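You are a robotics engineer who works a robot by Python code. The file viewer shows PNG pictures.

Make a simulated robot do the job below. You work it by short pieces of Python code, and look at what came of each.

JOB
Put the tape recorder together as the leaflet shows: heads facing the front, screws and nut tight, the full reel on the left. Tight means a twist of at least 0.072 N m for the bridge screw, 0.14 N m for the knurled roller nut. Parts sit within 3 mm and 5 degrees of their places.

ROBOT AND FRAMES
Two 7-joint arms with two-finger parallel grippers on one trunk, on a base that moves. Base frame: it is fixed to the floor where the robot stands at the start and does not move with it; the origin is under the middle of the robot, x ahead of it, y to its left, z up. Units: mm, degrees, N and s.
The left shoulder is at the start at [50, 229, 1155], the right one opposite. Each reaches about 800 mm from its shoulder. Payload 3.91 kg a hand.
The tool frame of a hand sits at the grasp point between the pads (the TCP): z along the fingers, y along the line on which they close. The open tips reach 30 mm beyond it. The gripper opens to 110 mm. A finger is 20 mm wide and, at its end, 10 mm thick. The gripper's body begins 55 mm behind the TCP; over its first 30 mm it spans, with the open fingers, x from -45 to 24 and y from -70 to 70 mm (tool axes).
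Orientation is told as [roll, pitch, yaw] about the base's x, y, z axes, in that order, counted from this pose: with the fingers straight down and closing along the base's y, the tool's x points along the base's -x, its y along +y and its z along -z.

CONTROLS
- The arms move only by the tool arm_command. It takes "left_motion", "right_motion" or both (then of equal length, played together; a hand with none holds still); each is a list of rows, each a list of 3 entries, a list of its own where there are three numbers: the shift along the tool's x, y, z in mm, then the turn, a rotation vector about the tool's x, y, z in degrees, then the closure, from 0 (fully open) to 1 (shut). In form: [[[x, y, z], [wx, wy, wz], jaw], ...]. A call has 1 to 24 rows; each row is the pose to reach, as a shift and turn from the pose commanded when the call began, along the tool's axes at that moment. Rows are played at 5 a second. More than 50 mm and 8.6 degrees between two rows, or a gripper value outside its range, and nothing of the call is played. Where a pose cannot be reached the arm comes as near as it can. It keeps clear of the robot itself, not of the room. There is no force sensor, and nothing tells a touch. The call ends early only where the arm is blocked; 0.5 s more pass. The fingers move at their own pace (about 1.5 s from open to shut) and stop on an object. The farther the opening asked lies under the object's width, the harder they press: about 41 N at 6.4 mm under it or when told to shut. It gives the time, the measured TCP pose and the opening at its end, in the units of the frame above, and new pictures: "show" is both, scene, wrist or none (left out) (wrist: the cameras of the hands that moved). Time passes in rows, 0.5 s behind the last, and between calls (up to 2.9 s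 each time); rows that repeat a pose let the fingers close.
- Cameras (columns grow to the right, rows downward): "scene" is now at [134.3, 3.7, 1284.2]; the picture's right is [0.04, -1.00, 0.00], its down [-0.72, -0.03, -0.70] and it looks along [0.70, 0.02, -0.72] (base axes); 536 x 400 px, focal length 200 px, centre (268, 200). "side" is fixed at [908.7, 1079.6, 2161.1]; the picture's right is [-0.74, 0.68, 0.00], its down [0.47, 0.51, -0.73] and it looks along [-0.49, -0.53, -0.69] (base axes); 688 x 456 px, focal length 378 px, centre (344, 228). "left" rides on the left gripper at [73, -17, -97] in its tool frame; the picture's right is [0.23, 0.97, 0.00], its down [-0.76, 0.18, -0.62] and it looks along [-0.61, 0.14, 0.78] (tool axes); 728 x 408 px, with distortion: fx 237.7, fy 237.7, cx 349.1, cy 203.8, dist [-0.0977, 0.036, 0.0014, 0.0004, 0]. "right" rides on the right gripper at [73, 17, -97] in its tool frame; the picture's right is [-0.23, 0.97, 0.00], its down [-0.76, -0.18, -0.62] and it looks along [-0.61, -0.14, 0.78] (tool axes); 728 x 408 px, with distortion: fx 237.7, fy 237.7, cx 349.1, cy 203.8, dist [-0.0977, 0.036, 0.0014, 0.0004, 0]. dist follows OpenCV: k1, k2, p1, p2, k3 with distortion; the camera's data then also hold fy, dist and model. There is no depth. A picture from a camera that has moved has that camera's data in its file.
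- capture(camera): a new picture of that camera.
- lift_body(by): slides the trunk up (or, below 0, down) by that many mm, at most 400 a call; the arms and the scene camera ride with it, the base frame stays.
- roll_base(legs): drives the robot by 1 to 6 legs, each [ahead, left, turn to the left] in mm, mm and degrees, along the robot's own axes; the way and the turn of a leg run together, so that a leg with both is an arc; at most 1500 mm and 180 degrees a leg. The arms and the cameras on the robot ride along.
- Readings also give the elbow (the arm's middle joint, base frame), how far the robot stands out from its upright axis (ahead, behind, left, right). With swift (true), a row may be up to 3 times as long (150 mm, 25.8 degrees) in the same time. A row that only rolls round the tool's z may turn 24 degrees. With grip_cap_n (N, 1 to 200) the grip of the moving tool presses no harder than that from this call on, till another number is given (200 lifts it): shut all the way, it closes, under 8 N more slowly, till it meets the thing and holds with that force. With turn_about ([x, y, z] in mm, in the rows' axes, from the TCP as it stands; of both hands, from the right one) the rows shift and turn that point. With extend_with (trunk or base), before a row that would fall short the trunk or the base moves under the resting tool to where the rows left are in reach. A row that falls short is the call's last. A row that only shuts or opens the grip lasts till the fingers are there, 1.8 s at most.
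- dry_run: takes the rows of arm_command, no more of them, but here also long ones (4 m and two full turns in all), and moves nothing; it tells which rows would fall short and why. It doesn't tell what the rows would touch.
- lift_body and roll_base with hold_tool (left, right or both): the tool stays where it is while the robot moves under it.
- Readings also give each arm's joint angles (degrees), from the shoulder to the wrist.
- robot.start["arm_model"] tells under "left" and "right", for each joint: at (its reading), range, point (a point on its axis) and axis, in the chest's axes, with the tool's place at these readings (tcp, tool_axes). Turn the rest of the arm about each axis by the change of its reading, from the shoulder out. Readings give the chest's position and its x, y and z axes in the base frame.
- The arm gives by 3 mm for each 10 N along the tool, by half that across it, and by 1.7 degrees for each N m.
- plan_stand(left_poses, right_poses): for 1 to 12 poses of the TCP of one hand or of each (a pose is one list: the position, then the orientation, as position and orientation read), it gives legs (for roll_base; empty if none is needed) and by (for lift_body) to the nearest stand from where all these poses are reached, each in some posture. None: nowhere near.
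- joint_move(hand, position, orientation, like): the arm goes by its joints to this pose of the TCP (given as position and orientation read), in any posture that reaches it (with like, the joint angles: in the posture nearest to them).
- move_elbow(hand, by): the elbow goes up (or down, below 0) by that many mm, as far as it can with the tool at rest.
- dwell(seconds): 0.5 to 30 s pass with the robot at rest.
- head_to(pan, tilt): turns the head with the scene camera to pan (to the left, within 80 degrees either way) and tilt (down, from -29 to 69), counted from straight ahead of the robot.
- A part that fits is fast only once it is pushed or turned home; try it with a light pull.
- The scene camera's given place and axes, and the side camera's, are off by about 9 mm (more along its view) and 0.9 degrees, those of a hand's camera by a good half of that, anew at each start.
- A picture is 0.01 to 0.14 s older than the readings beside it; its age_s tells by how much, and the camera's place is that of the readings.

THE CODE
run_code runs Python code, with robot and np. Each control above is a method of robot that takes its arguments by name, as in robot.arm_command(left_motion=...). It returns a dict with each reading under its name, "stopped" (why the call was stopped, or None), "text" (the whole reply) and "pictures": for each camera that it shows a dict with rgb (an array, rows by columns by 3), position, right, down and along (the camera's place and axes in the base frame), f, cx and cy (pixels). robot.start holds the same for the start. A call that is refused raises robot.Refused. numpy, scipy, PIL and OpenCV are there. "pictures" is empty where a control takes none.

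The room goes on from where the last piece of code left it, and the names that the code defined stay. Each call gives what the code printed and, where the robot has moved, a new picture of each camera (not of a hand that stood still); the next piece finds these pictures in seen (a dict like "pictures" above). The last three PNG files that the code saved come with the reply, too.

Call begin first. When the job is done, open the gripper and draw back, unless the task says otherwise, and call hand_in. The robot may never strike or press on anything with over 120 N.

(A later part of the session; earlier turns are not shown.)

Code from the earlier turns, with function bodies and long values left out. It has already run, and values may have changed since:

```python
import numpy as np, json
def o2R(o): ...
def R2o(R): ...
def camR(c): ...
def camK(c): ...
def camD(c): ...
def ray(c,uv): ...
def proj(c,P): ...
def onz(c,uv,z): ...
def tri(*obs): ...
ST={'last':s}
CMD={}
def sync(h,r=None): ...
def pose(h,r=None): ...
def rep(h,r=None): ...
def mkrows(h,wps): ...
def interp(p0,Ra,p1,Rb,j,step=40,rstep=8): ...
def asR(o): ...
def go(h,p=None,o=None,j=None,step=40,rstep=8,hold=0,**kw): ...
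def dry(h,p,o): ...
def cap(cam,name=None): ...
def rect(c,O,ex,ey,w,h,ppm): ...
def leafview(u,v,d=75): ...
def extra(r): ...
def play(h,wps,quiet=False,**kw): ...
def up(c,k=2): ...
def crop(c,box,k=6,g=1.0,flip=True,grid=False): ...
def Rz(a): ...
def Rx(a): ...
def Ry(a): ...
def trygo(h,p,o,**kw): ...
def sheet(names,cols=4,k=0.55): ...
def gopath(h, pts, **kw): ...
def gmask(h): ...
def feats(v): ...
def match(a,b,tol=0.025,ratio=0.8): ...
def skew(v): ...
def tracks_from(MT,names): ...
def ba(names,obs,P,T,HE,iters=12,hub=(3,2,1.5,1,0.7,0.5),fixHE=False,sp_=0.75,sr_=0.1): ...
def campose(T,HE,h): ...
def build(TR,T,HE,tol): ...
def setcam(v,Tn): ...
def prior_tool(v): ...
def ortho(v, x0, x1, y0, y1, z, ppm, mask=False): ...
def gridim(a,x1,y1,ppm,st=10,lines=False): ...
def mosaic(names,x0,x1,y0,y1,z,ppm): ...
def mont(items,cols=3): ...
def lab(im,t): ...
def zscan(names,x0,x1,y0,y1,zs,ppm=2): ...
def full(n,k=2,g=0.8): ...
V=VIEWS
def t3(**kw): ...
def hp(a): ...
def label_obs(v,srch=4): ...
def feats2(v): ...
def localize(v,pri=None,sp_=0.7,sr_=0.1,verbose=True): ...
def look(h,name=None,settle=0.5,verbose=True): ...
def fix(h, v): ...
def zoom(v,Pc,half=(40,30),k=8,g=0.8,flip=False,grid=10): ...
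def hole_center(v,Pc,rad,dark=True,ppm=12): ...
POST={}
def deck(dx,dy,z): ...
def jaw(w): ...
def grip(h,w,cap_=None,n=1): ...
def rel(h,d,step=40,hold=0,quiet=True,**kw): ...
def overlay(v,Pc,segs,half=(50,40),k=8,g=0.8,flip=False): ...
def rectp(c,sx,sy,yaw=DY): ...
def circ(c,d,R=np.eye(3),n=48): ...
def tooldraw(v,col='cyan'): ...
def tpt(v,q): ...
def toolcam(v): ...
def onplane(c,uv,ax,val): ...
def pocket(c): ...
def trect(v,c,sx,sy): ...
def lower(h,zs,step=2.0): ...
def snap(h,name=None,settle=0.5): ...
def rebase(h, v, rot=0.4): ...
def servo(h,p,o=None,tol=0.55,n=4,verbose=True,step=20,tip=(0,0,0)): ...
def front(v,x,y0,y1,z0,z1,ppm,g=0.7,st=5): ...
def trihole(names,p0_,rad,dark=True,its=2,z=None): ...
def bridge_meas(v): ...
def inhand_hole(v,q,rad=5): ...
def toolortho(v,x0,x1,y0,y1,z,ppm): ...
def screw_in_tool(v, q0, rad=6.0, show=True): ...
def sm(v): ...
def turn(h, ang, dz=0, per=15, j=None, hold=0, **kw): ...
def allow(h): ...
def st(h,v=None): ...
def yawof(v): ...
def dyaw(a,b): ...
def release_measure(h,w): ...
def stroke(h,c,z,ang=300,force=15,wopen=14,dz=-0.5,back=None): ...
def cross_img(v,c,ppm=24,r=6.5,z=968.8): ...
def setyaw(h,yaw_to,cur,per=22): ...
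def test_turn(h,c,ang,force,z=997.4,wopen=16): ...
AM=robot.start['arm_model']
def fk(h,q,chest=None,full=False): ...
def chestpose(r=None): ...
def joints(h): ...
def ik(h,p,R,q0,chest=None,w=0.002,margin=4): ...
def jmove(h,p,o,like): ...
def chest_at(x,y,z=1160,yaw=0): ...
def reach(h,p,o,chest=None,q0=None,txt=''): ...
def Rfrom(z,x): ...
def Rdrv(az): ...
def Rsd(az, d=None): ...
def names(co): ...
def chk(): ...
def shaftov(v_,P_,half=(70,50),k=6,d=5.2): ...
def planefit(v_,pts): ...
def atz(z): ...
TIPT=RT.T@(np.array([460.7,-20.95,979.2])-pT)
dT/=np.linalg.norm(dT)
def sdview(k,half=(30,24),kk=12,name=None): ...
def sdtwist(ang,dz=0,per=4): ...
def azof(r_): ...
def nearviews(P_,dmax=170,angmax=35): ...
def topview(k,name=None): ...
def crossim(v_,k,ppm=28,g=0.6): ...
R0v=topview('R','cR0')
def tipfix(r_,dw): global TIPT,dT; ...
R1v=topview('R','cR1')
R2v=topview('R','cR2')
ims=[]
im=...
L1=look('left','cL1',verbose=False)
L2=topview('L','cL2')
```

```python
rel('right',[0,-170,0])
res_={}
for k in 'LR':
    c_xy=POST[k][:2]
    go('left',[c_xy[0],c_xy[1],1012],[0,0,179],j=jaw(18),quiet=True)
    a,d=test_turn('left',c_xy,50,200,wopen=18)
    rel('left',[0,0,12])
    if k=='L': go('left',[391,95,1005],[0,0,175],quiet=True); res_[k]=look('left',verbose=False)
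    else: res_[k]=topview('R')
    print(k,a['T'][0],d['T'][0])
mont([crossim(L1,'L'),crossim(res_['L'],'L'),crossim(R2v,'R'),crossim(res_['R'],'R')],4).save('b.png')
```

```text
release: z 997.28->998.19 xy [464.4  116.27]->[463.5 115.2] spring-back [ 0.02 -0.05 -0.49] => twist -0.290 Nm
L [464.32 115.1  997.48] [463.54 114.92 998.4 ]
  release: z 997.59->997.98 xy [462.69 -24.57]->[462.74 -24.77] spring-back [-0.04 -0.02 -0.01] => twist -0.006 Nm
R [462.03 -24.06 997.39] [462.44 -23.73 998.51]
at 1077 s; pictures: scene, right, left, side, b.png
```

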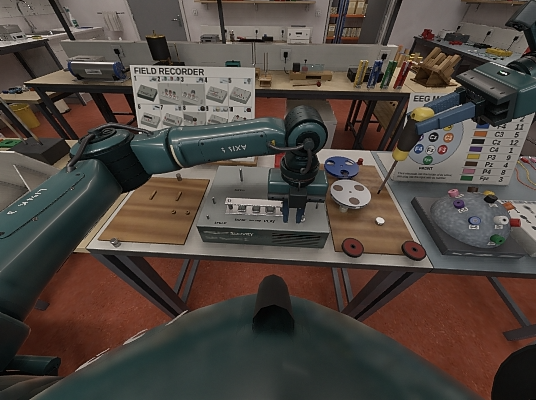

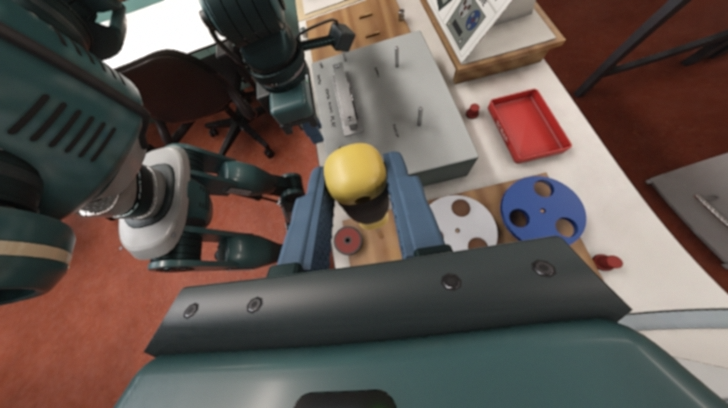

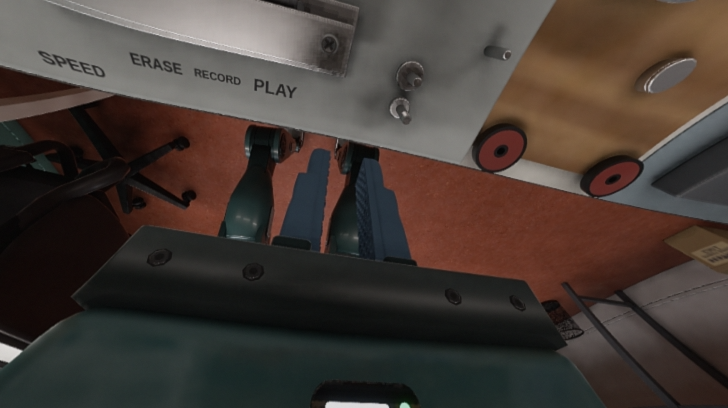

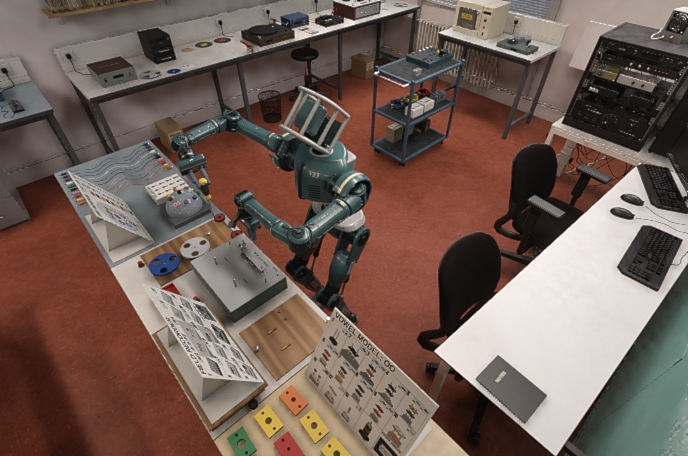

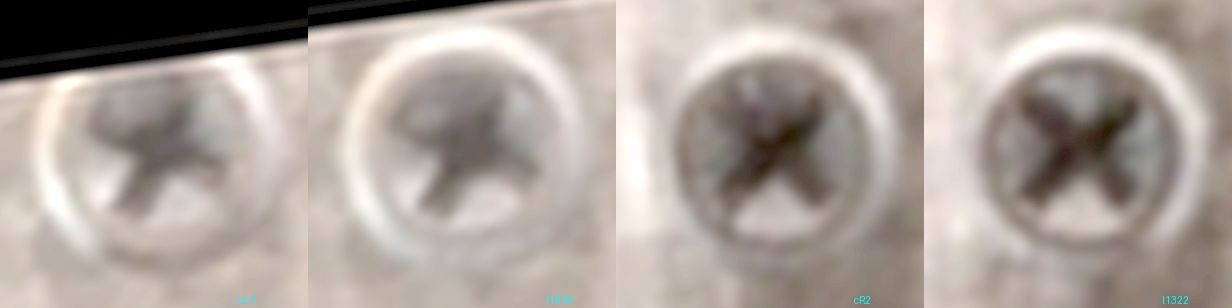

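```python
go('left',[380,100,1060],[0,0,150],quiet=True); go('left',[360,330,1080],[0,0,60],j=0,quiet=True)
full('u3',2,0.6).save('a.png'); print(V['u3']['position'])
def Rh(th,pitch=-30): return o2R([0,pitch,-th])
print('tip offs',Rh(0)@TIPT,Rh(0)@dT)
keys=[([520,330,905],0),([688,330,892],0),([688,375,892],30),([688,410,892],45),([600,300,892],40),([640,230,892],20)]
for bx,by,byaw in ((140,120,0),(140,200,0),(140,250,0),(120,160,20)):
    print('base',bx,by,byaw)
    for cz in (1100,):
        q=joints('right').astype(float); q=np.array([110,40,-105,70,-80,60,-90.])
        for p_,th in keys:
            q,e=ik('right',np.array(p_,float),Rh(th),q,chest_at(bx,by,cz,byaw),w=0.01); pts=fk('right',q,chest_at(bx,by,cz,byaw),True)[2]
            print('  ',p_,th,np.round(q),round(e,1),'elbow',np.round(pts[3]),'wrist',np.round(pts[5]))
```

```text
[510.31 306.03 933.25]
tip offs [189.47  -0.17 -23.7 ] [ 1.   -0.   -0.04]
base 140 120 0
   [520, 330, 905] 0 [  83.  -19.  -90.   84. -127.   94.  -80.] 15.0 elbow [ 474.   11. 1064.] wrist [ 428.  308. 1070.]
   [688, 330, 892] 0 [  83.  -19.  -90.   54. -126.   73. -104.] 27.3 elbow [ 475.   11. 1066.] wrist [ 581.  292. 1053.]
   [688, 375, 892] 30 [  83.  -19.  -90.   56. -127.   75.  -75.] 88.8 elbow [ 474.   11. 1066.] wrist [ 568.  296. 1054.]
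   [688, 410, 892] 45 [  83.  -19.  -90.   57. -124.   73.  -62.] 127.3 elbow [ 475.   11. 1068.] wrist [ 566.  297. 1057.]
   [600, 300, 892] 40 [  83.  -19.  -90.   67. -122.   98.  -58.] 36.3 elbow [ 475.   11. 1067.] wrist [ 517.  308. 1062.]
   [640, 230, 892] 20 [  86.  -11.  -93.   71. -122.   93.  -78.] 0.0 elbow [ 490.  -31. 1078.] wrist [ 551.  263. 1057.]
base 140 200 0
   [520, 330, 905] 0 [ 111.  -14. -111.   98. -101.   73.  -65.] 0.0 elbow [ 468.   64. 1202.] wrist [ 425.  330. 1070.]
   [688, 330, 892] 0 [ 100.  -14. -114.   63.  -99.   65.  -97.] 0.0 elbow [ 483.   65. 1145.] wrist [ 593.  330. 1057.]
   [688, 375, 892] 30 [  84.  -19.  -90.   53. -126.   85.  -78.] 37.7 elbow [ 475.   91. 1069.] wrist [ 586.  370. 1058.]
   [688, 410, 892] 45 [  84.  -19.  -90.   54. -123.   84.  -64.] 75.7 elbow [ 475.   91. 1072.] wrist [ 581.  372. 1061.]
   [600, 300, 892] 40 [  86.  -14.  -94.   72. -118.  104.  -56.] 0.0 elbow [ 485.   64. 1078.] wrist [ 527.  361. 1057.]
   [640, 230, 892] 20 [  88.    4.  -96.   88. -121.   92.  -75.] 0.0 elbow [ 500.  -32. 1088.] wrist [ 551.  263. 1057.]
base 140 250 0
   [520, 330, 905] 0 [ 111.   -5. -111.  108. -105.   74.  -63.] 0.0 elbow [ 479.   67. 1204.] wrist [ 425.  330. 1070.]
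   [688, 330, 892] 0 [ 102.   -5. -114.   75. -103.   64.  -94.] 0.0 elbow [ 493.   64. 1155.] wrist [ 593.  330. 1057.]
   [688, 375, 892] 30 [  84.  -19.  -90.   50. -125.   91.  -81.] 6.8 elbow [ 475.  141. 1070.] wrist [ 601.  413. 1057.]
   [688, 410, 892] 45 [  84.  -19.  -90.   51. -123.   90.  -67.] 44.5 elbow [ 475.  141. 1072.] wrist [ 594.  417. 1061.]
   [600, 300, 892] 40 [  85.   -4.  -93.   84. -119.  105.  -55.] 0.0 elbow [ 497.   62. 1072.] wrist [ 527.  361. 1057.]
   [640, 230, 892] 20 [  87.   13.  -95.   96. -122.   92.  -76.] 0.0 elbow [ 496.  -32. 1084.] wrist [ 551.  263. 1057.]
base 120 160 20
   [520, 330, 905] 0 [ 111.    1. -115.  103. -101.   77.  -56.] 0.0 elbow [ 515.   76. 1203.] wrist [ 425.  330. 1070.]
   [688, 330, 892] 0 [ 103.    5. -119.   75. -101.   67.  -85.] 0.0 elbow [ 535.   55. 1162.] wrist [ 593.  330. 1057.]
   [688, 375, 892] 30 [  95.  -15. -117.   40.  -94.   83.  -74.] 0.0 elbow [ 490.  152. 1119.] wrist [ 606.  423. 1057.]
   [688, 410, 892] 45 [  85.  -19.  -90.   29. -121.   92.  -68.] 26.2 elbow [ 473.  172. 1077.] wrist [ 603.  442. 1060.]
   [600, 300, 892] 40 [  84.    5.  -91.   81. -117.  109.  -47.] 0.0 elbow [ 538.   61. 1069.] wrist [ 527.  361. 1057.]
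   [640, 230, 892] 20 [  86.   23.  -93.   98. -121.   98.  -66.] 0.0 elbow [ 555.  -37. 1080.] wrist [ 551.  263. 1057.]
at 1081 s; pictures: scene, left, side, a.png
```

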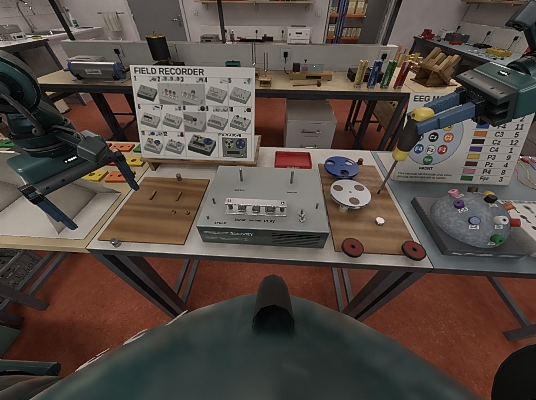

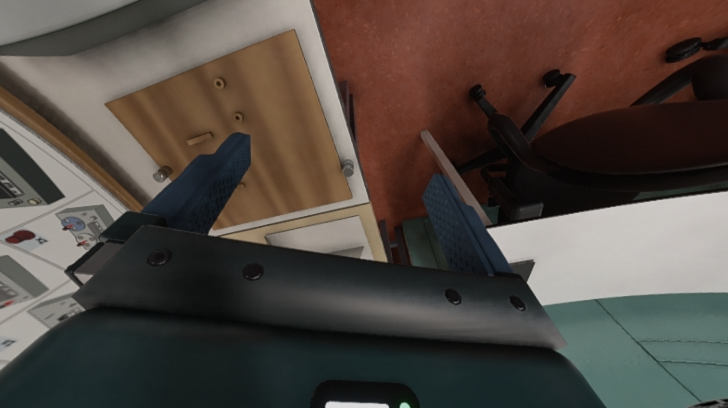

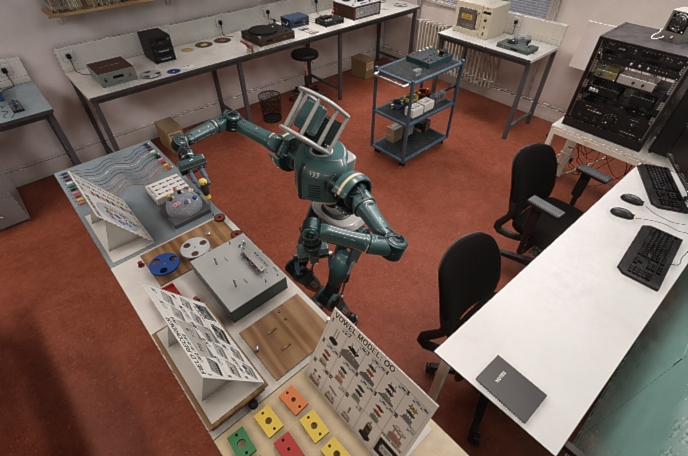

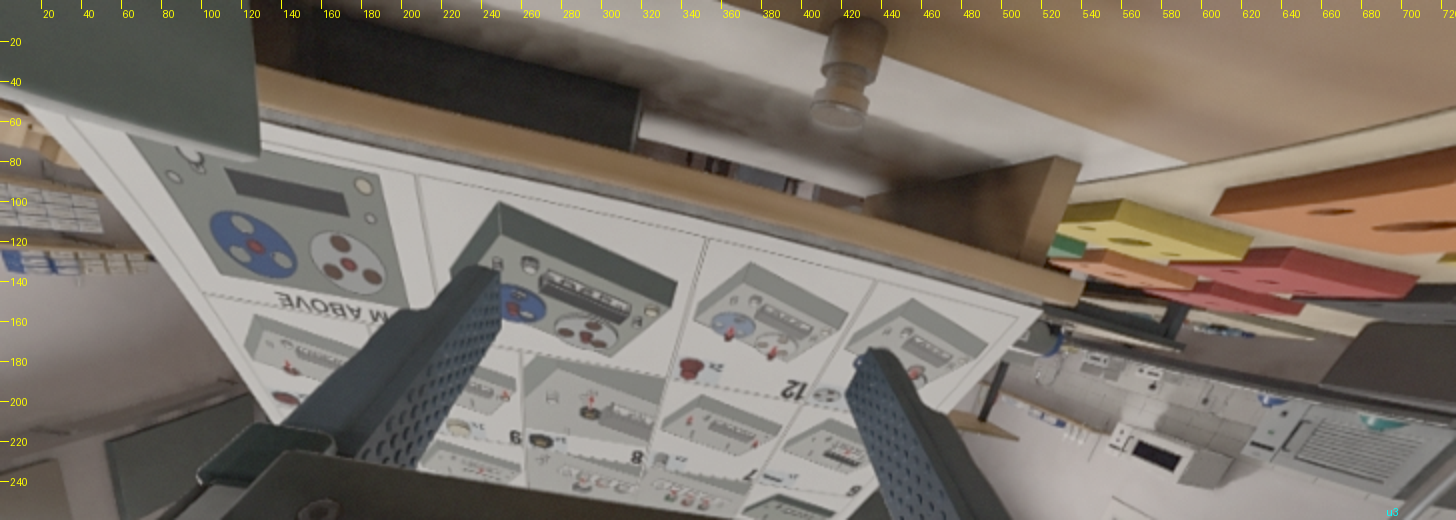

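```python
print(AM['left']['range'],joints('left'))
keys=[([520,330,905],0),([600,330,900],0),([688,330,892],0),([688,350,892],15),([688,375,892],30),([688,410,892],45),([600,300,892],40),([640,230,892],20)]
for bx,by,byaw in ((140,0,0),(140,100,0),(140,200,0),(100,100,-20)):
  for j7 in (-150,160):
    print('base',bx,by,byaw,'j7',j7)
    cz=1120; q=np.array([105,45,-100,90,-95,70,j7*1.])
    for p_,th in keys:
        q,e=ik('left',np.array(p_,float),Rh(th),q,chest_at(bx,by,cz,byaw),w=0.01); pts=fk('left',q,chest_at(bx,by,cz,byaw),True)[2]
        print('  ',p_,th,np.round(q),round(e,1),'elbow',np.round(pts[3]))
```

```text
[[-66.0, 170.0], [-23.0, 147.0], [-147.0, 147.0], [2.0, 144.0], [-164.0, 164.0], [-115.0, 115.0], [-172.0, 172.0]] [ 81.2  74.9 -62.5 120.7 -81.9 107.2 -73.5]
base 140 0 0 j7 -150
   [520, 330, 905] 0 [  96.   89. -109.  137. -124.   63. -124.] 0.0 elbow [ 214.  539. 1116.]
   [600, 330, 900] 0 [  96.   76. -107.  121. -119.   59. -126.] 0.0 elbow [ 284.  525. 1123.]
   [688, 330, 892] 0 [  94.   62. -106.  101. -113.   55. -132.] 0.0 elbow [ 351.  495. 1124.]
   [688, 350, 892] 15 [  92.   66. -105.   96. -100.   49. -160.] 0.0 elbow [ 333.  505. 1121.]
   [688, 375, 892] 30 [ 120.   61. -143.   98.  -92.   32. -168.] 29.5 elbow [ 337.  495. 1185.]
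   [688, 410, 892] 45 [ 118.   65. -143.   99. -106.   29. -168.] 71.6 elbow [ 321.  505. 1173.]
   [600, 300, 892] 40 [ 124.   69. -143.  117.  -99.   37. -168.] 16.3 elbow [ 300.  514. 1174.]
   [640, 230, 892] 20 [ 115.   53. -134.  114. -110.   40. -130.] 0.0 elbow [ 376.  467. 1191.]
base 140 0 0 j7 160
   [520, 330, 905] 0 [-25. 143. -12. 137.  28. -22. 117.] 0.0 elbow [ 312.  419. 1334.]
   [600, 330, 900] 0 [-36. 143.   1. 121.  53. -19.  94.] 0.0 elbow [ 352.  415. 1309.]
   [688, 330, 892] 0 [-50. 143.  15. 101.  85. -21.  61.] 0.0 elbow [ 394.  412. 1267.]
   [688, 350, 892] 15 [-54. 129.  25.  96. 100. -26.  20.] 0.0 elbow [ 363.  465. 1224.]
   [688, 375, 892] 30 [-62. 120.  38.  89. 115. -35. -18.] 0.0 elbow [ 342.  492. 1183.]
   [688, 410, 892] 45 [-62. 122.  33.  77. 141. -42. -56.] 0.0 elbow [ 350.  487. 1186.]
   [600, 300, 892] 40 [-39. 137.   3. 114. 146. -11. -39.] 0.0 elbow [ 347.  441. 1284.]
   [640, 230, 892] 20 [-54. 136.  30. 114.  71. -29.  57.] 0.0 elbow [ 388.  436. 1240.]
base 140 100 0 j7 -150
   [520, 330, 905] 0 [  84.   68.  -96.  140. -129.   77. -103.] 4.7 elbow [ 324.  609. 1104.]
   [600, 330, 900] 0 [  84.   61.  -95.  124. -126.   72. -109.] 0.0 elbow [ 358.  590. 1102.]
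   [688, 330, 892] 0 [  84.   51.  -94.  104. -122.   66. -119.] 0.0 elbow [ 400.  557. 1097.]
   [688, 350, 892] 15 [  84.   56.  -94.  102. -113.   57. -142.] 0.0 elbow [ 377.  576. 1099.]
   [688, 375, 892] 30 [ 106.   57. -123.   98.  -90.   40. -168.] 1.0 elbow [ 370.  579. 1159.]
   [688, 410, 892] 45 [ 119.   55. -143.  102.  -96.   28. -168.] 42.2 elbow [ 363.  576. 1196.]
   [600, 300, 892] 40 [ 120.   53. -140.  119. -101.   32. -152.] 0.0 elbow [ 369.  568. 1206.]
   [640, 230, 892] 20 [ 112.   36. -129.  113. -115.   44. -111.] 0.0 elbow [ 437.  498. 1204.]
base 140 100 0 j7 160
   [520, 330, 905] 0 [-40. 143.  17. 140.  48. -41. 111.] 4.7 elbow [ 365.  511. 1301.]
   [600, 330, 900] 0 [-48. 143.  25. 124.  58. -38.  97.] 0.0 elbow [ 389.  509. 1277.]
   [688, 330, 892] 0 [-61. 143.  38. 104.  71. -39.  76.] 0.0 elbow [ 421.  506. 1229.]
   [688, 350, 892] 15 [-61. 137.  36. 102.  80. -32.  49.] 0.0 elbow [ 401.  534. 1221.]
   [688, 375, 892] 30 [-62. 130.  38.  98. 100. -30.  10.] 0.0 elbow [ 382.  558. 1204.]
   [688, 410, 892] 45 [-62. 127.  36.  90. 128. -34. -34.] 0.0 elbow [ 372.  568. 1198.]
   [600, 300, 892] 40 [-62. 126.  42. 119.  78. -34.  28.] 0.0 elbow [ 367.  572. 1198.]
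   [640, 230, 892] 20 [-62. 143.  44. 115.  66. -36.  70.] 18.3 elbow [ 423.  504. 1227.]
base 140 200 0 j7 -150
   [520, 330, 905] 0 [  89.   43. -101.  137. -129.   86.  -82.] 0.0 elbow [ 429.  628. 1111.]
   [600, 330, 900] 0 [  89.   41. -100.  121. -127.   78.  -94.] 0.0 elbow [ 436.  619. 1112.]
   [688, 330, 892] 0 [  88.   35.  -99.  101. -123.   70. -106.] 0.0 elbow [ 454.  592. 1107.]
   [688, 350, 892] 15 [  88.   42.  -99.  102. -118.   60. -126.] 0.0 elbow [ 433.  622. 1109.]
   [688, 375, 892] 30 [  88.   48.  -98.  101. -108.   53. -151.] 0.0 elbow [ 412.  646. 1108.]
   [688, 410, 892] 45 [ 111.   46. -131.  101.  -90.   32. -168.] 17.2 elbow [ 404.  643. 1188.]
   [600, 300, 892] 40 [ 108.   40. -124.  118. -112.   41. -131.] 0.0 elbow [ 430.  615. 1185.]
   [640, 230, 892] 20 [ 104.   22. -118.  105. -115.   53. -104.] 0.0 elbow [ 479.  527. 1180.]
base 140 200 0 j7 160
   [520, 330, 905] 0 [ 111.   57. -143.  122.  -38.    3.  168.] 147.2 elbow [ 363.  682. 1171.]
   [600, 330, 900] 0 [ 113.   44. -143.  109.  -30.    6.  168.] 126.2 elbow [ 407.  637. 1197.]
   [688, 330, 892] 0 [ 111.   33. -143.   91.  -25.   12.  168.] 104.4 elbow [ 444.  587. 1203.]
   [688, 350, 892] 15 [ 114.   33. -143.   89.  -37.   22.  168.] 72.4 elbow [ 440.  588. 1214.]
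   [688, 375, 892] 30 [ 116.   36. -143.   92.  -48.   25.  168.] 37.7 elbow [ 430.  600. 1219.]
   [688, 410, 892] 45 [ 118.   41. -143.   96.  -62.   26.  168.] 0.6 elbow [ 413.  622. 1218.]
   [600, 300, 892] 40 [ 119.   33. -143.  107.  -49.   20.  168.] 51.3 elbow [ 431.  586. 1238.]
   [640, 230, 892] 20 [ 116.   18. -143.   96.  -25.   12.  168.] 83.9 elbow [ 465.  515. 1235.]
base 100 100 -20 j7 -150
   [520, 330, 905] 0 [  68.   97.  -81.  140. -120.   69. -110.] 28.8 elbow [ 317.  595. 1129.]
   [600, 330, 900] 0 [  68.   90.  -81.  132. -127.   68. -110.] 0.0 elbow [ 350.  583. 1116.]
   [688, 330, 892] 0 [  70.   79.  -80.  112. -123.   66. -120.] 0.0 elbow [ 398.  555. 1097.]
   [688, 350, 892] 15 [  70.   85.  -80.  110. -113.   56. -143.] 0.0 elbow [ 374.  571. 1106.]
   [688, 375, 892] 30 [ 130.   88. -143.  106.  -99.   48. -168.] 5.2 elbow [ 359.  579. 1124.]
   [688, 410, 892] 45 [ -24.  125.  -20.  108.  -90.    5. -168.] 41.8 elbow [ 395.  512. 1268.]
   [600, 300, 892] 40 [ -28.  143.  -19.  125.  -71.   -6. -168.] 2.1 elbow [ 415.  433. 1326.]
   [640, 230, 892] 20 [ -43.  131.   15.  121. -121.   33.  -98.] 0.0 elbow [ 451.  460. 1260.]
base 100 100 -20 j7 160
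   [520, 330, 905] 0 [-19. 143. -20. 140.  44. -23. 116.] 28.7 elbow [ 383.  445. 1344.]
   [600, 330, 900] 0 [-26. 140. -13. 132.  41. -27. 117.] 0.0 elbow [ 407.  446. 1324.]
   [688, 330, 892] 0 [-38. 143.  -6. 112.  62. -19.  99.] 0.0 elbow [ 446.  418. 1303.]
   [688, 350, 892] 15 [-35. 143. -15. 110.  57.  -3.  88.] 0.0 elbow [ 439.  423. 1308.]
   [688, 375, 892] 30 [-35. 142. -22. 104.  47.  13.  82.] 0.0 elbow [ 438.  428. 1306.]
   [688, 410, 892] 45 [-37. 139. -27.  96.  38.  28.  75.] 0.0 elbow [ 439.  442. 1293.]
   [600, 300, 892] 40 [-25. 136. -17. 126.  39.  -4.  78.] 0.0 elbow [ 405.  466. 1310.]
   [640, 230, 892] 20 [-40. 143.   6. 121.  52. -23.  97.] 0.0 elbow [ 453.  412. 1298.]
at 1081 s; pictures: none, as the robot has not moved
```

```python
def roll(legs,**kw):
    r=robot.roll_base(legs=legs,**kw); ST['last']=r
    print(r['stopped'],[l for l in r['text'].split('\n') if l.startswith(('robot x','chest pos','stands'))],extra(r))
    for h in ('left','right'): sync(h); rep(h); print('  ',joints(h),r[h+'_elbow'])
    return r
roll([[120,0,0]])
v=look('left'); v=look('right')
```

```text
None ['robot x, y, heading: [119.3, -1.2, 0.1]', 'stands out: [518.0, 295.0, 591.0, 571.0]', 'chest position: [118.7, 0.2, 1182.2]'] []
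left t=1082.7 p=[ 479.6  329.3 1080.9] o=[-0.1  0.1 60. ] open=110.1 err=[0. 0. 0.] rerr=[0. 0. 0.] stop=None
   [ 81.2  74.9 -62.6 120.8 -82.  107.2 -73.3] [266.6, 526.8, 1178.8]
right t=1082.7 p=[ 583.3 -270.1 1196.5] o=[  0.   58.1 -94.8] open=31.9 err=[0. 0. 0.] rerr=[0. 0. 0.] stop=None
   [ 130.3   66.9 -122.6   89.   -21.    73.6  -72.5] [277.0, -507.5, 1261.9]
l1323: 70 feats (38 ok), 0 labels []; tcp [ 479.4   329.15 1080.87] o [-0.07  0.12 60.  ] d=[-0.22 -0.21 -0.09  0.02  0.09 -0.01] sd=[0.47 0.36 0.33] vs cmd [-0.2  -0.15 -0.03]
r1324: 10 feats (6 ok), 0 labels []; tcp [ 584.55 -270.74 1196.69] o [  0.13  57.91 -94.65] d=[ 0.29 -0.28 -0.18 -0.03 -0.02 -0.09] sd=[0.55 0.57 0.6 ] vs cmd [ 1.25 -0.64  0.19]
at 1084 s; pictures: scene, right, left, side
```

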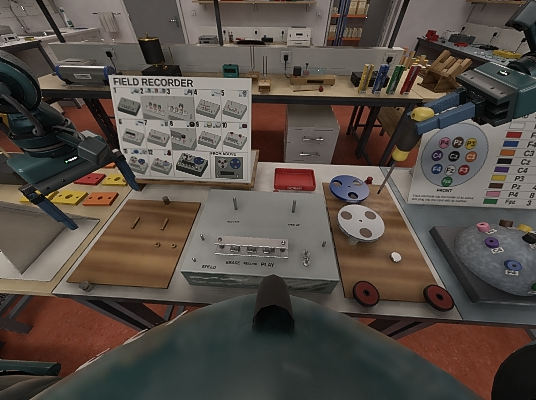

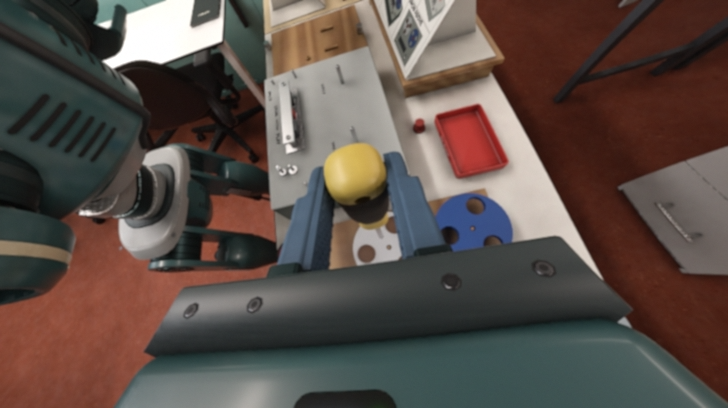

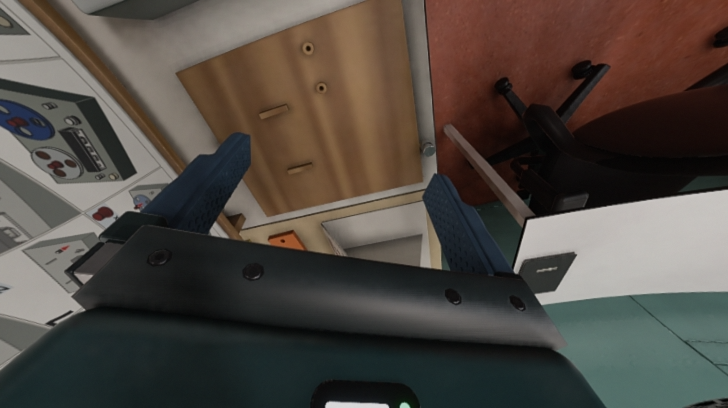

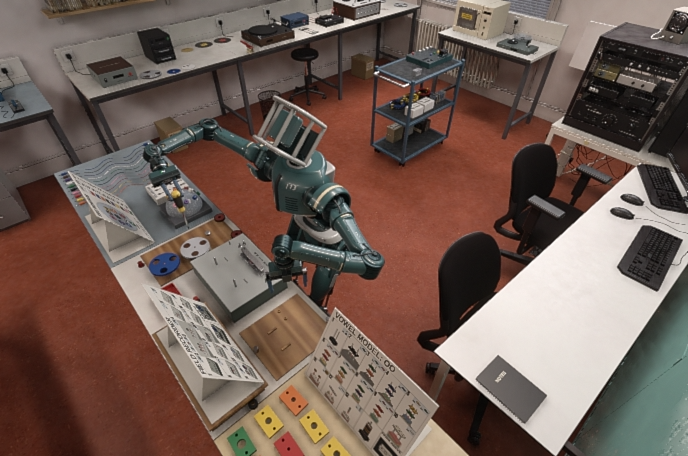

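```python
def segd(a,b,c,d,n=30):
    A=np.linspace(a,b,n); B=np.linspace(c,d,n); return np.linalg.norm(A[:,None]-B[None],axis=2).min()
SIGN=[((595,541,853),(445,543,1130)),((445,543,1130),(445,900,1130))]
def signclear(h='left',q=None,chest=None):
    q=joints(h) if q is None else q
    tp,tR,pts=fk(h,q,chest,True); out=[]
    for a,b in ((pts[1],pts[3]),(pts[3],pts[5]),(pts[5],tp-55*tR[:,2])): out.append(round(min(segd(a,b,np.array(c,float),np.array(d,float)) for c,d in SIGN)))
    return out
h='left'
go(h,[540,320,1000],[0,-25,15],quiet=True); print(joints(h),signclear())
go(h,[600,320,925],[0,-35,5],quiet=True,step=30); print(joints(h),signclear(),ST['last']['left_elbow'])
a=look(h,'w1')
go(h,[600,390,925],[0,-35,5],quiet=True,step=30); print(joints(h),signclear(),ST['last']['left_elbow'])
b=look(h,'w2')
mont([lab(crop(V[n],(0,0,728,230),2,0.55,True,20),n) for n in ('w1','w2')],1).save('a.png')
```

```text
[  69.5   75.6  -70.2  129.  -117.4   83.5 -111.9] [187, 154, 229]
[  59.9   70.9  -75.9  118.5 -135.9   62.5 -118.2] [172, 139, 227] [274.5, 517.0, 1127.6]
w1: 40 feats (15 ok), 0 labels []; tcp [599.38 320.65 924.81] o [ -0.08 -34.73   4.9 ] d=[ 0.59  0.46  0.49 -0.08  0.02 -0.04] sd=[0.25 0.25 0.27] vs cmd [-0.62  0.65 -0.19]
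[  58.6   79.4  -75.2  113.1 -128.6   52.3 -129.1] [210, 119, 156] [234.6, 532.4, 1148.6]
w2: 55 feats (30 ok), 0 labels []; tcp [597.98 390.86 923.9 ] o [ -0.02 -34.73   4.85] d=[ 0.53 -0.83 -1.12 -0.02  0.06 -0.06] sd=[0.26 0.28 0.26] vs cmd [-2.02  0.86 -1.1 ]
at 1089 s; pictures: scene, left, side, a.png
```

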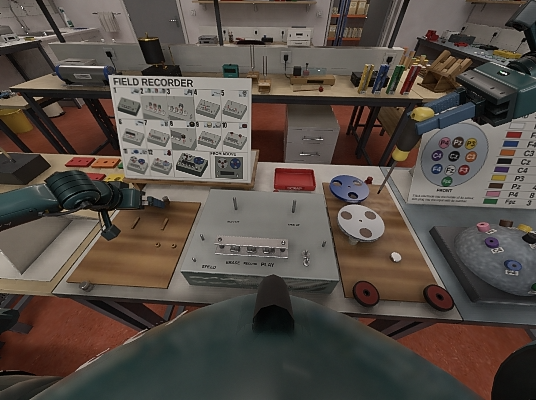

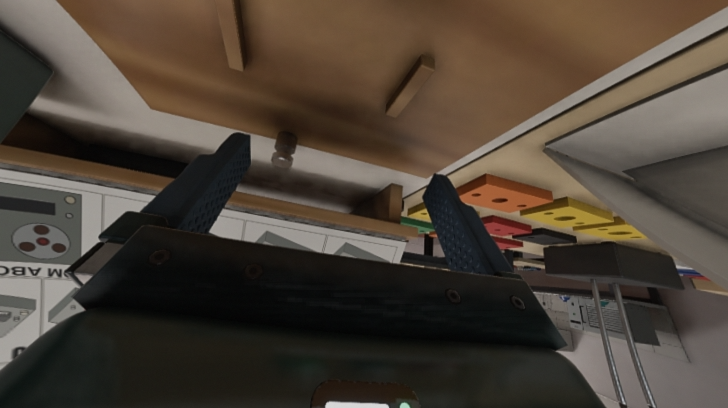

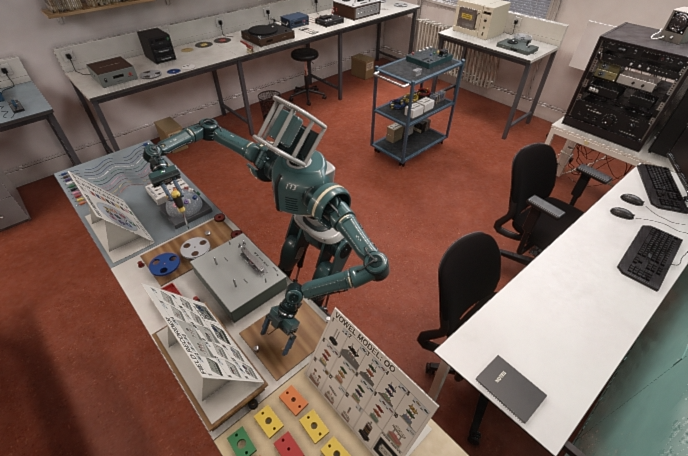

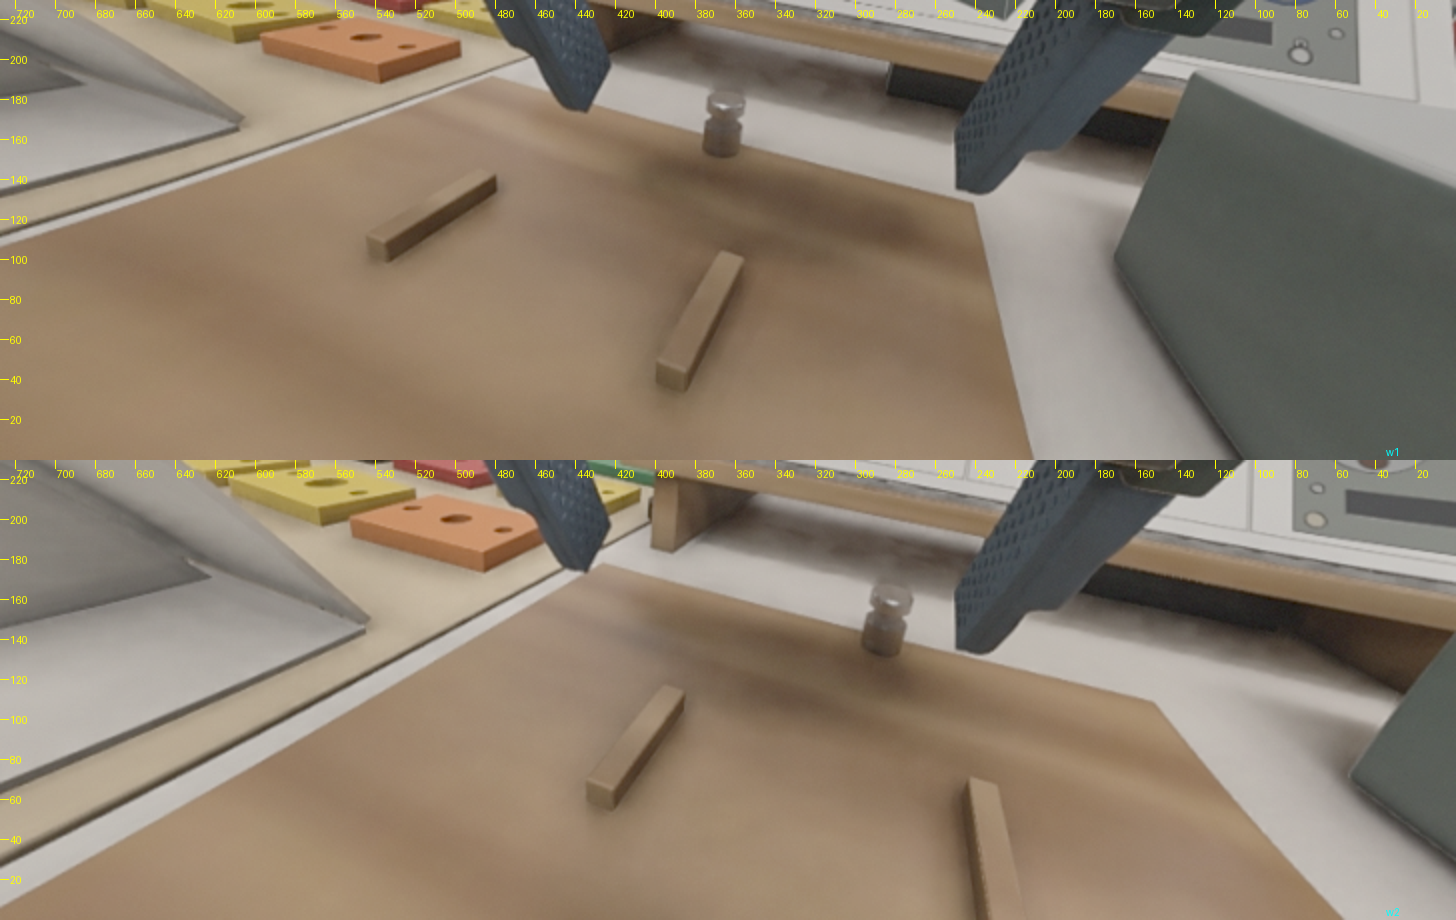

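```python
go(h,[640,400,915],[0,-45,-8],quiet=True,step=30); print(joints(h),signclear(),ST['last']['left_elbow'])
a=look(h,'w3')
go(h,[655,352,925],[0,-25,0],quiet=True,step=30); print(joints(h),signclear(),ST['last']['left_elbow'])
b=look(h,'w4')
mont([lab(crop(V[n],(0,0,728,230),2,0.55,True,20),n) for n in ('w3','w4')],1).save('a.png')
mont([front(n,669,335,370,850,890,12) for n in ('w1','w2','w3','w4')],4).save('b.png')
```

```text
[  56.2   78.1  -76.4  103.6 -126.7   31.7 -144.9] [205, 100, 124] [241.2, 525.0, 1141.0]
w3: 37 feats (17 ok), 0 labels []; tcp [638.09 400.48 914.28] o [  0.02 -44.98  -7.92] d=[-0.16 -0.72  0.05  0.04 -0.    0.02] sd=[0.38 0.28 0.26] vs cmd [-1.91  0.48 -0.72]
[  68.1   64.   -77.4   97.6 -115.3   63.6 -142.6] [139, 103, 208] [314.2, 498.0, 1131.0]
w4: 44 feats (21 ok), 0 labels []; tcp [654.92 352.26 924.56] o [ -0.08 -25.08   0.01] d=[ 0.65 -0.49 -0.2  -0.02  0.02  0.  ] sd=[0.19 0.28 0.19] vs cmd [-0.08  0.26 -0.44]
at 1092 s; pictures: scene, left, side, a.png, b.png
```

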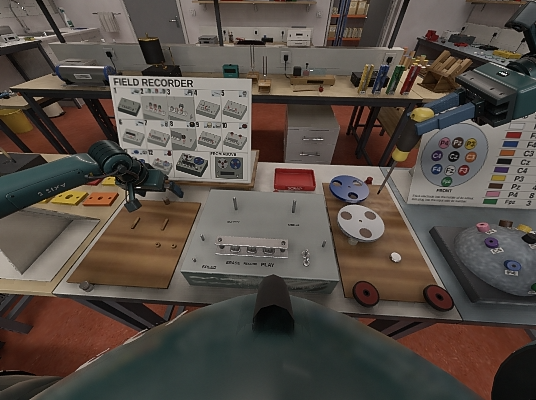

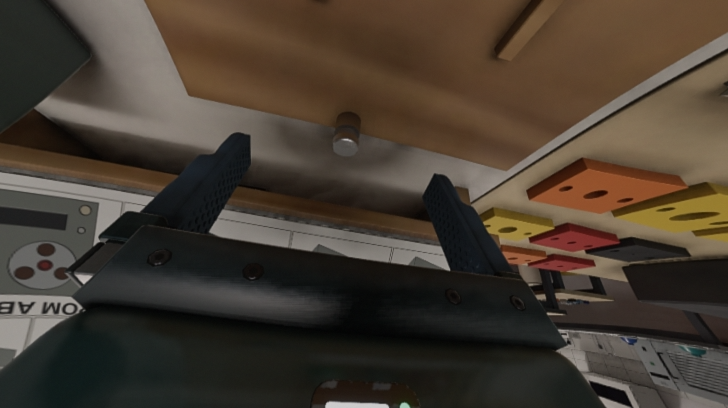

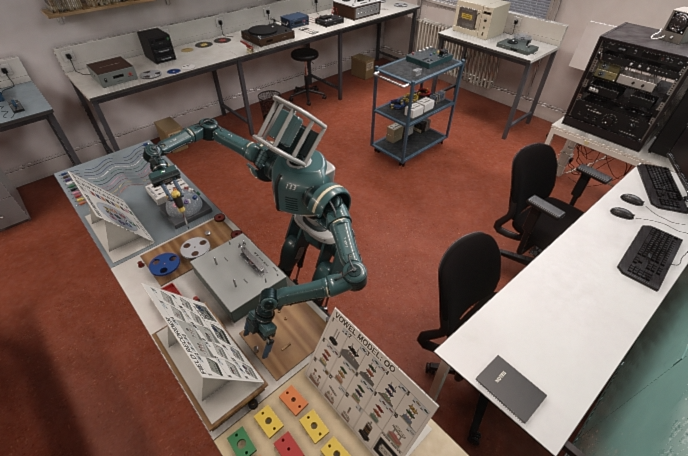

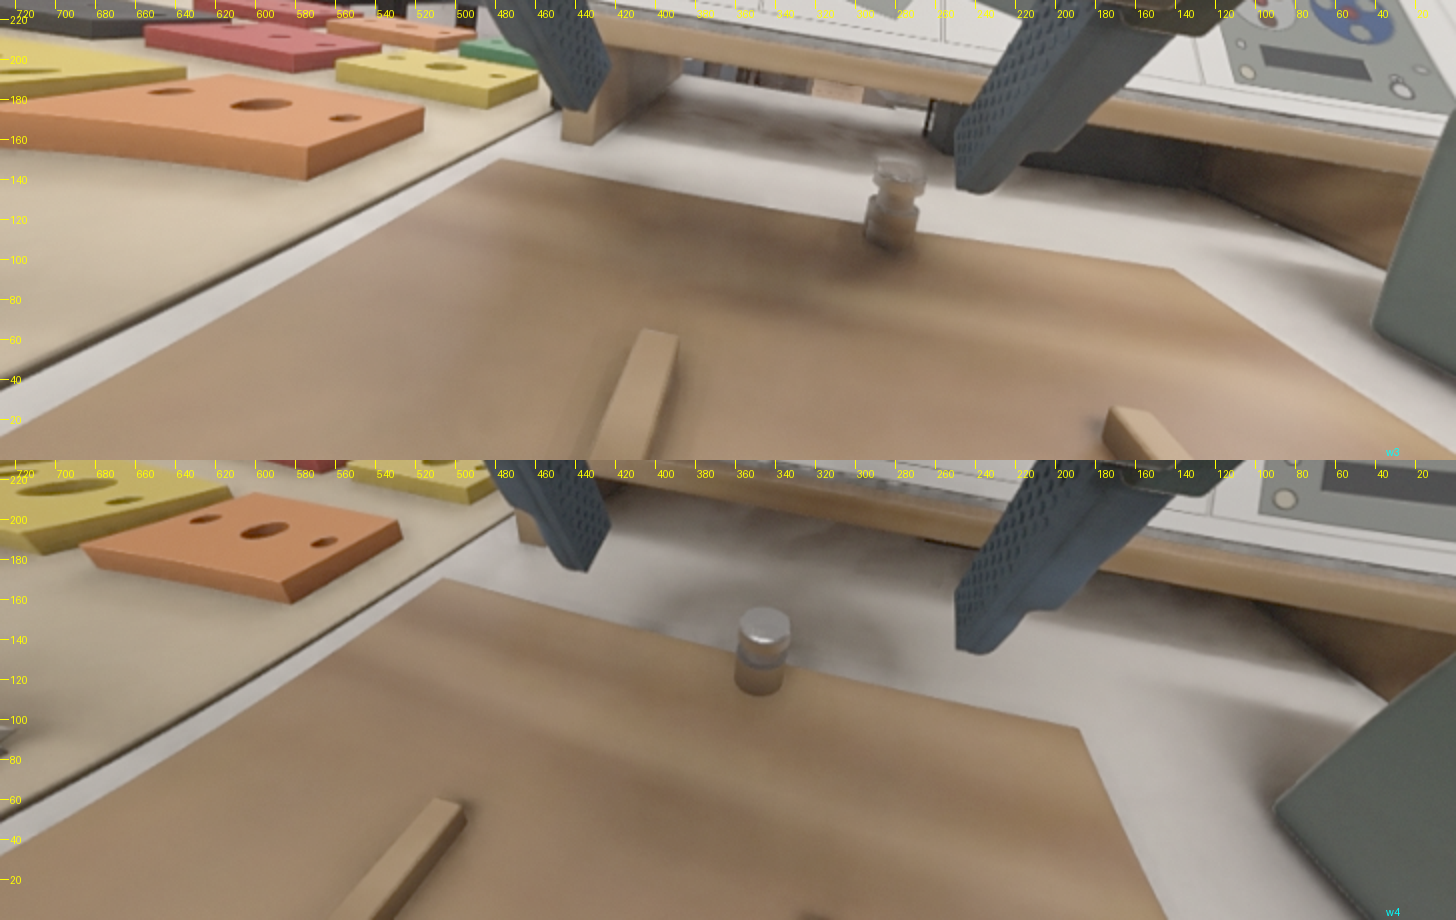

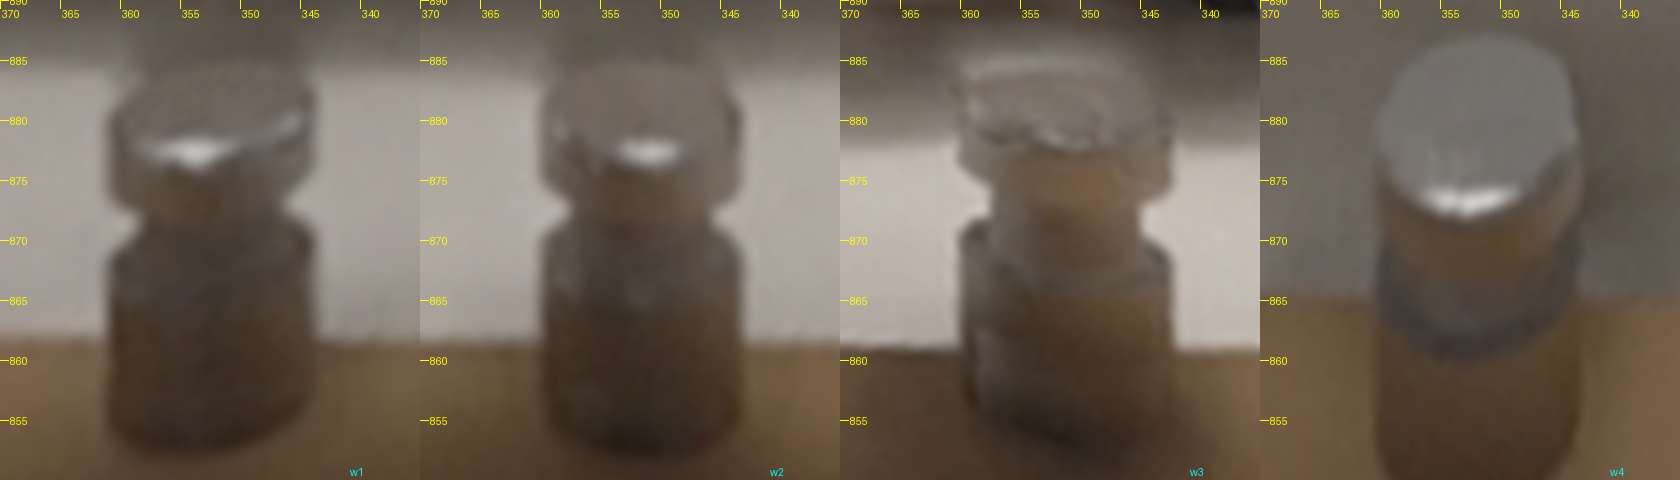

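```python
def cyl(c,d,z0,z1,col='cyan'): return [(circ([c[0],c[1],z0],d),col),(circ([c[0],c[1],z1],d),col)]
G1=np.array([666.7,352.0])
go(h,[660,352,935],[0,0,12],j=jaw(42),quiet=True,step=20); print(joints(h),signclear())
v=servo(h,[G1[0],G1[1],920],[0,0,12],n=3)
mont([overlay(v_,[*G1,870],cyl(G1,17,857.3,881)+tooldraw(v,'yellow'),half=(45,35),k=7,g=0.6,flip=True) for v_ in (v,V['w3'],V['w1'])],3).save('a.png')
```

```text
[  75.    50.3  -77.    74.8  -99.3   88.6 -144.5] [112, 106, 224]
 l1325 err [-0.66 -0.4  -1.27] rerr [-0.19 -0.23 -0.12] sd [0.27 0.28 0.19] open 41.6
 l1326 err [ 0.35 -0.45  0.13] rerr [-0.23 -0.25 -0.1 ] sd [0.38 0.52 0.47] open 41.6
at 1095 s; pictures: scene, left, side, a.png
```

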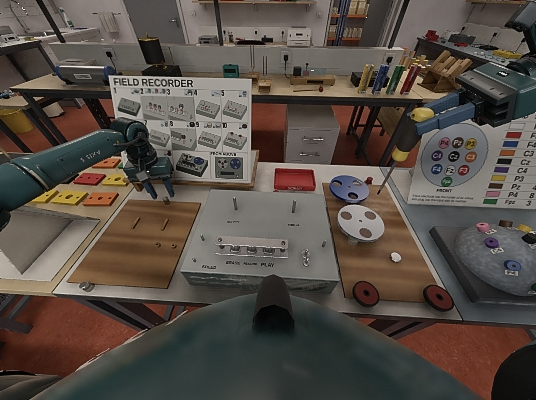

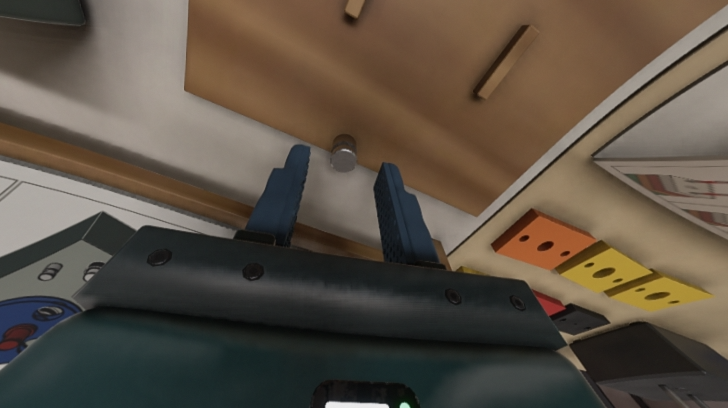

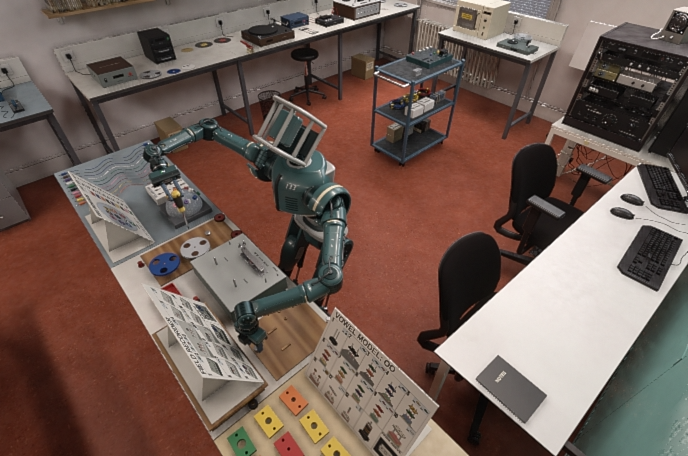

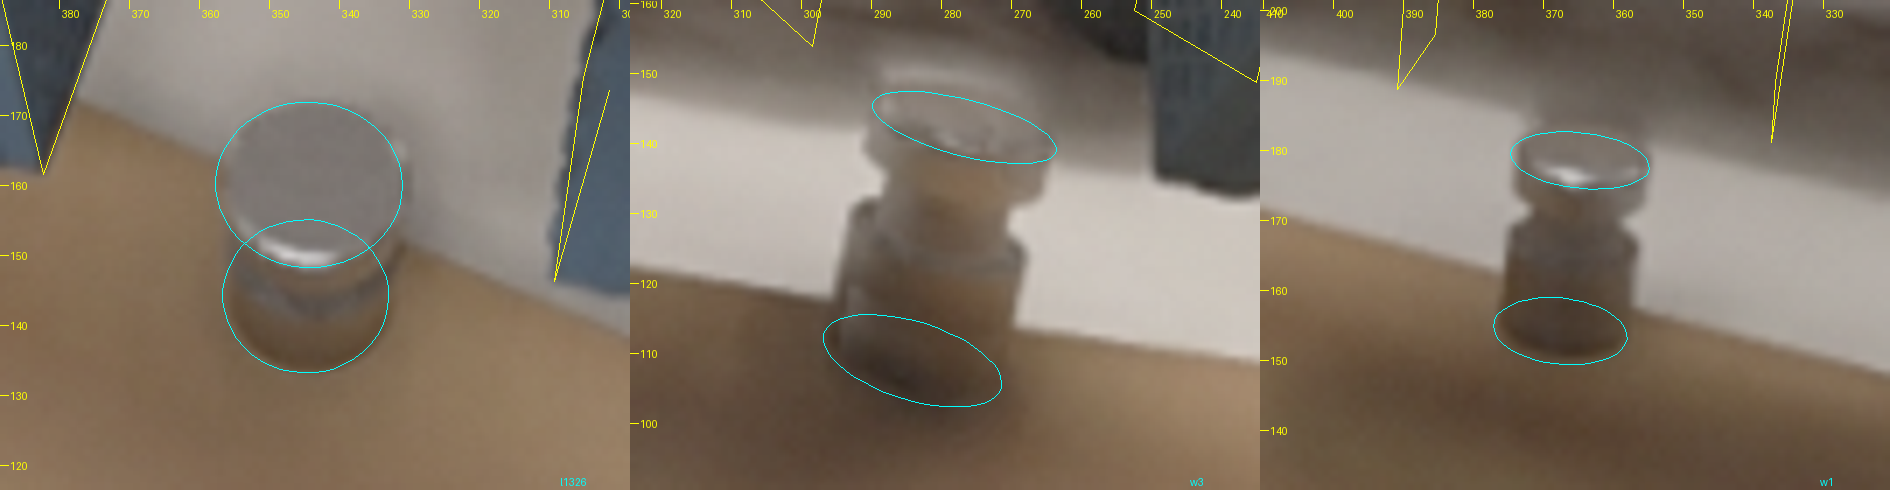

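```python
rel(h,[0,0,-26],step=10); grip(h,0,15,n=3); v=st(h)
rel(h,[0,0,25],step=10); a=st(h)
go(h,[560,345,925],[0,0,45],quiet=True,step=30)
go(h,[445,340,915],[0,0,90],quiet=True,step=30); print(joints(h),signclear())
v=servo(h,[445,340,898],[0,0,90],n=2)
b=lower(h,[895,893.5])
grip(h,42,n=2); rel(h,[0,0,35],step=15); c_v=st(h)
mont([lab(crop(v_,(290,120,400,230),5,0.6,True,10),v_['name']) for v_ in (a,b,c_v)],3).save('a.png')
```

```text
l1327 yaw 12.0 cmdz 894.1 tcp [667.74 351.87 892.95] d [ 0.69  0.33 -1.19] rerr [-0.16 -0.17 -0.13] open 16.4 sd [0.46 0.07]
 l1328 yaw 12.0 cmdz 919.1 tcp [667.74 351.6  918.78] d [ 0.69  0.06 -0.35] rerr [-0.16 -0.22 -0.04] open 16.4 sd [0.44 0.07]
[  59.9   82.9  -75.3  127.1 -102.    80.3  -45.2] [226, 153, 203]
 l1329 err [-0.97  0.99 -0.52] rerr [-0.09  0.25 -0.11] sd [0.51 0.33 0.45] open 16.4
 l1330 err [ 1.25 -0.23 -0.24] rerr [-0.11  0.27 -0.11] sd [0.51 0.32 0.46] open 16.4
 l1331 cmd z 895: tcp [445.08 340.24 894.5 ] d [-1.17  0.47 -0.5 ] rerr [-0.1   0.26 -0.07] open 16.4
 l1332 cmd z 893.5: tcp [446.59 339.31 892.98] d [ 0.35 -0.46 -0.52] rerr [-0.1   0.3  -0.13] open 16.4
 l1333 yaw 90.0 cmdz 928.5 tcp [445.38 339.19 929.46] d [-0.87 -0.58  0.96] rerr [-0.05 -0.22 -0.11] open 42.4 sd [0.48 0.05]
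at 1111 s; pictures: scene, left, side, a.png
```

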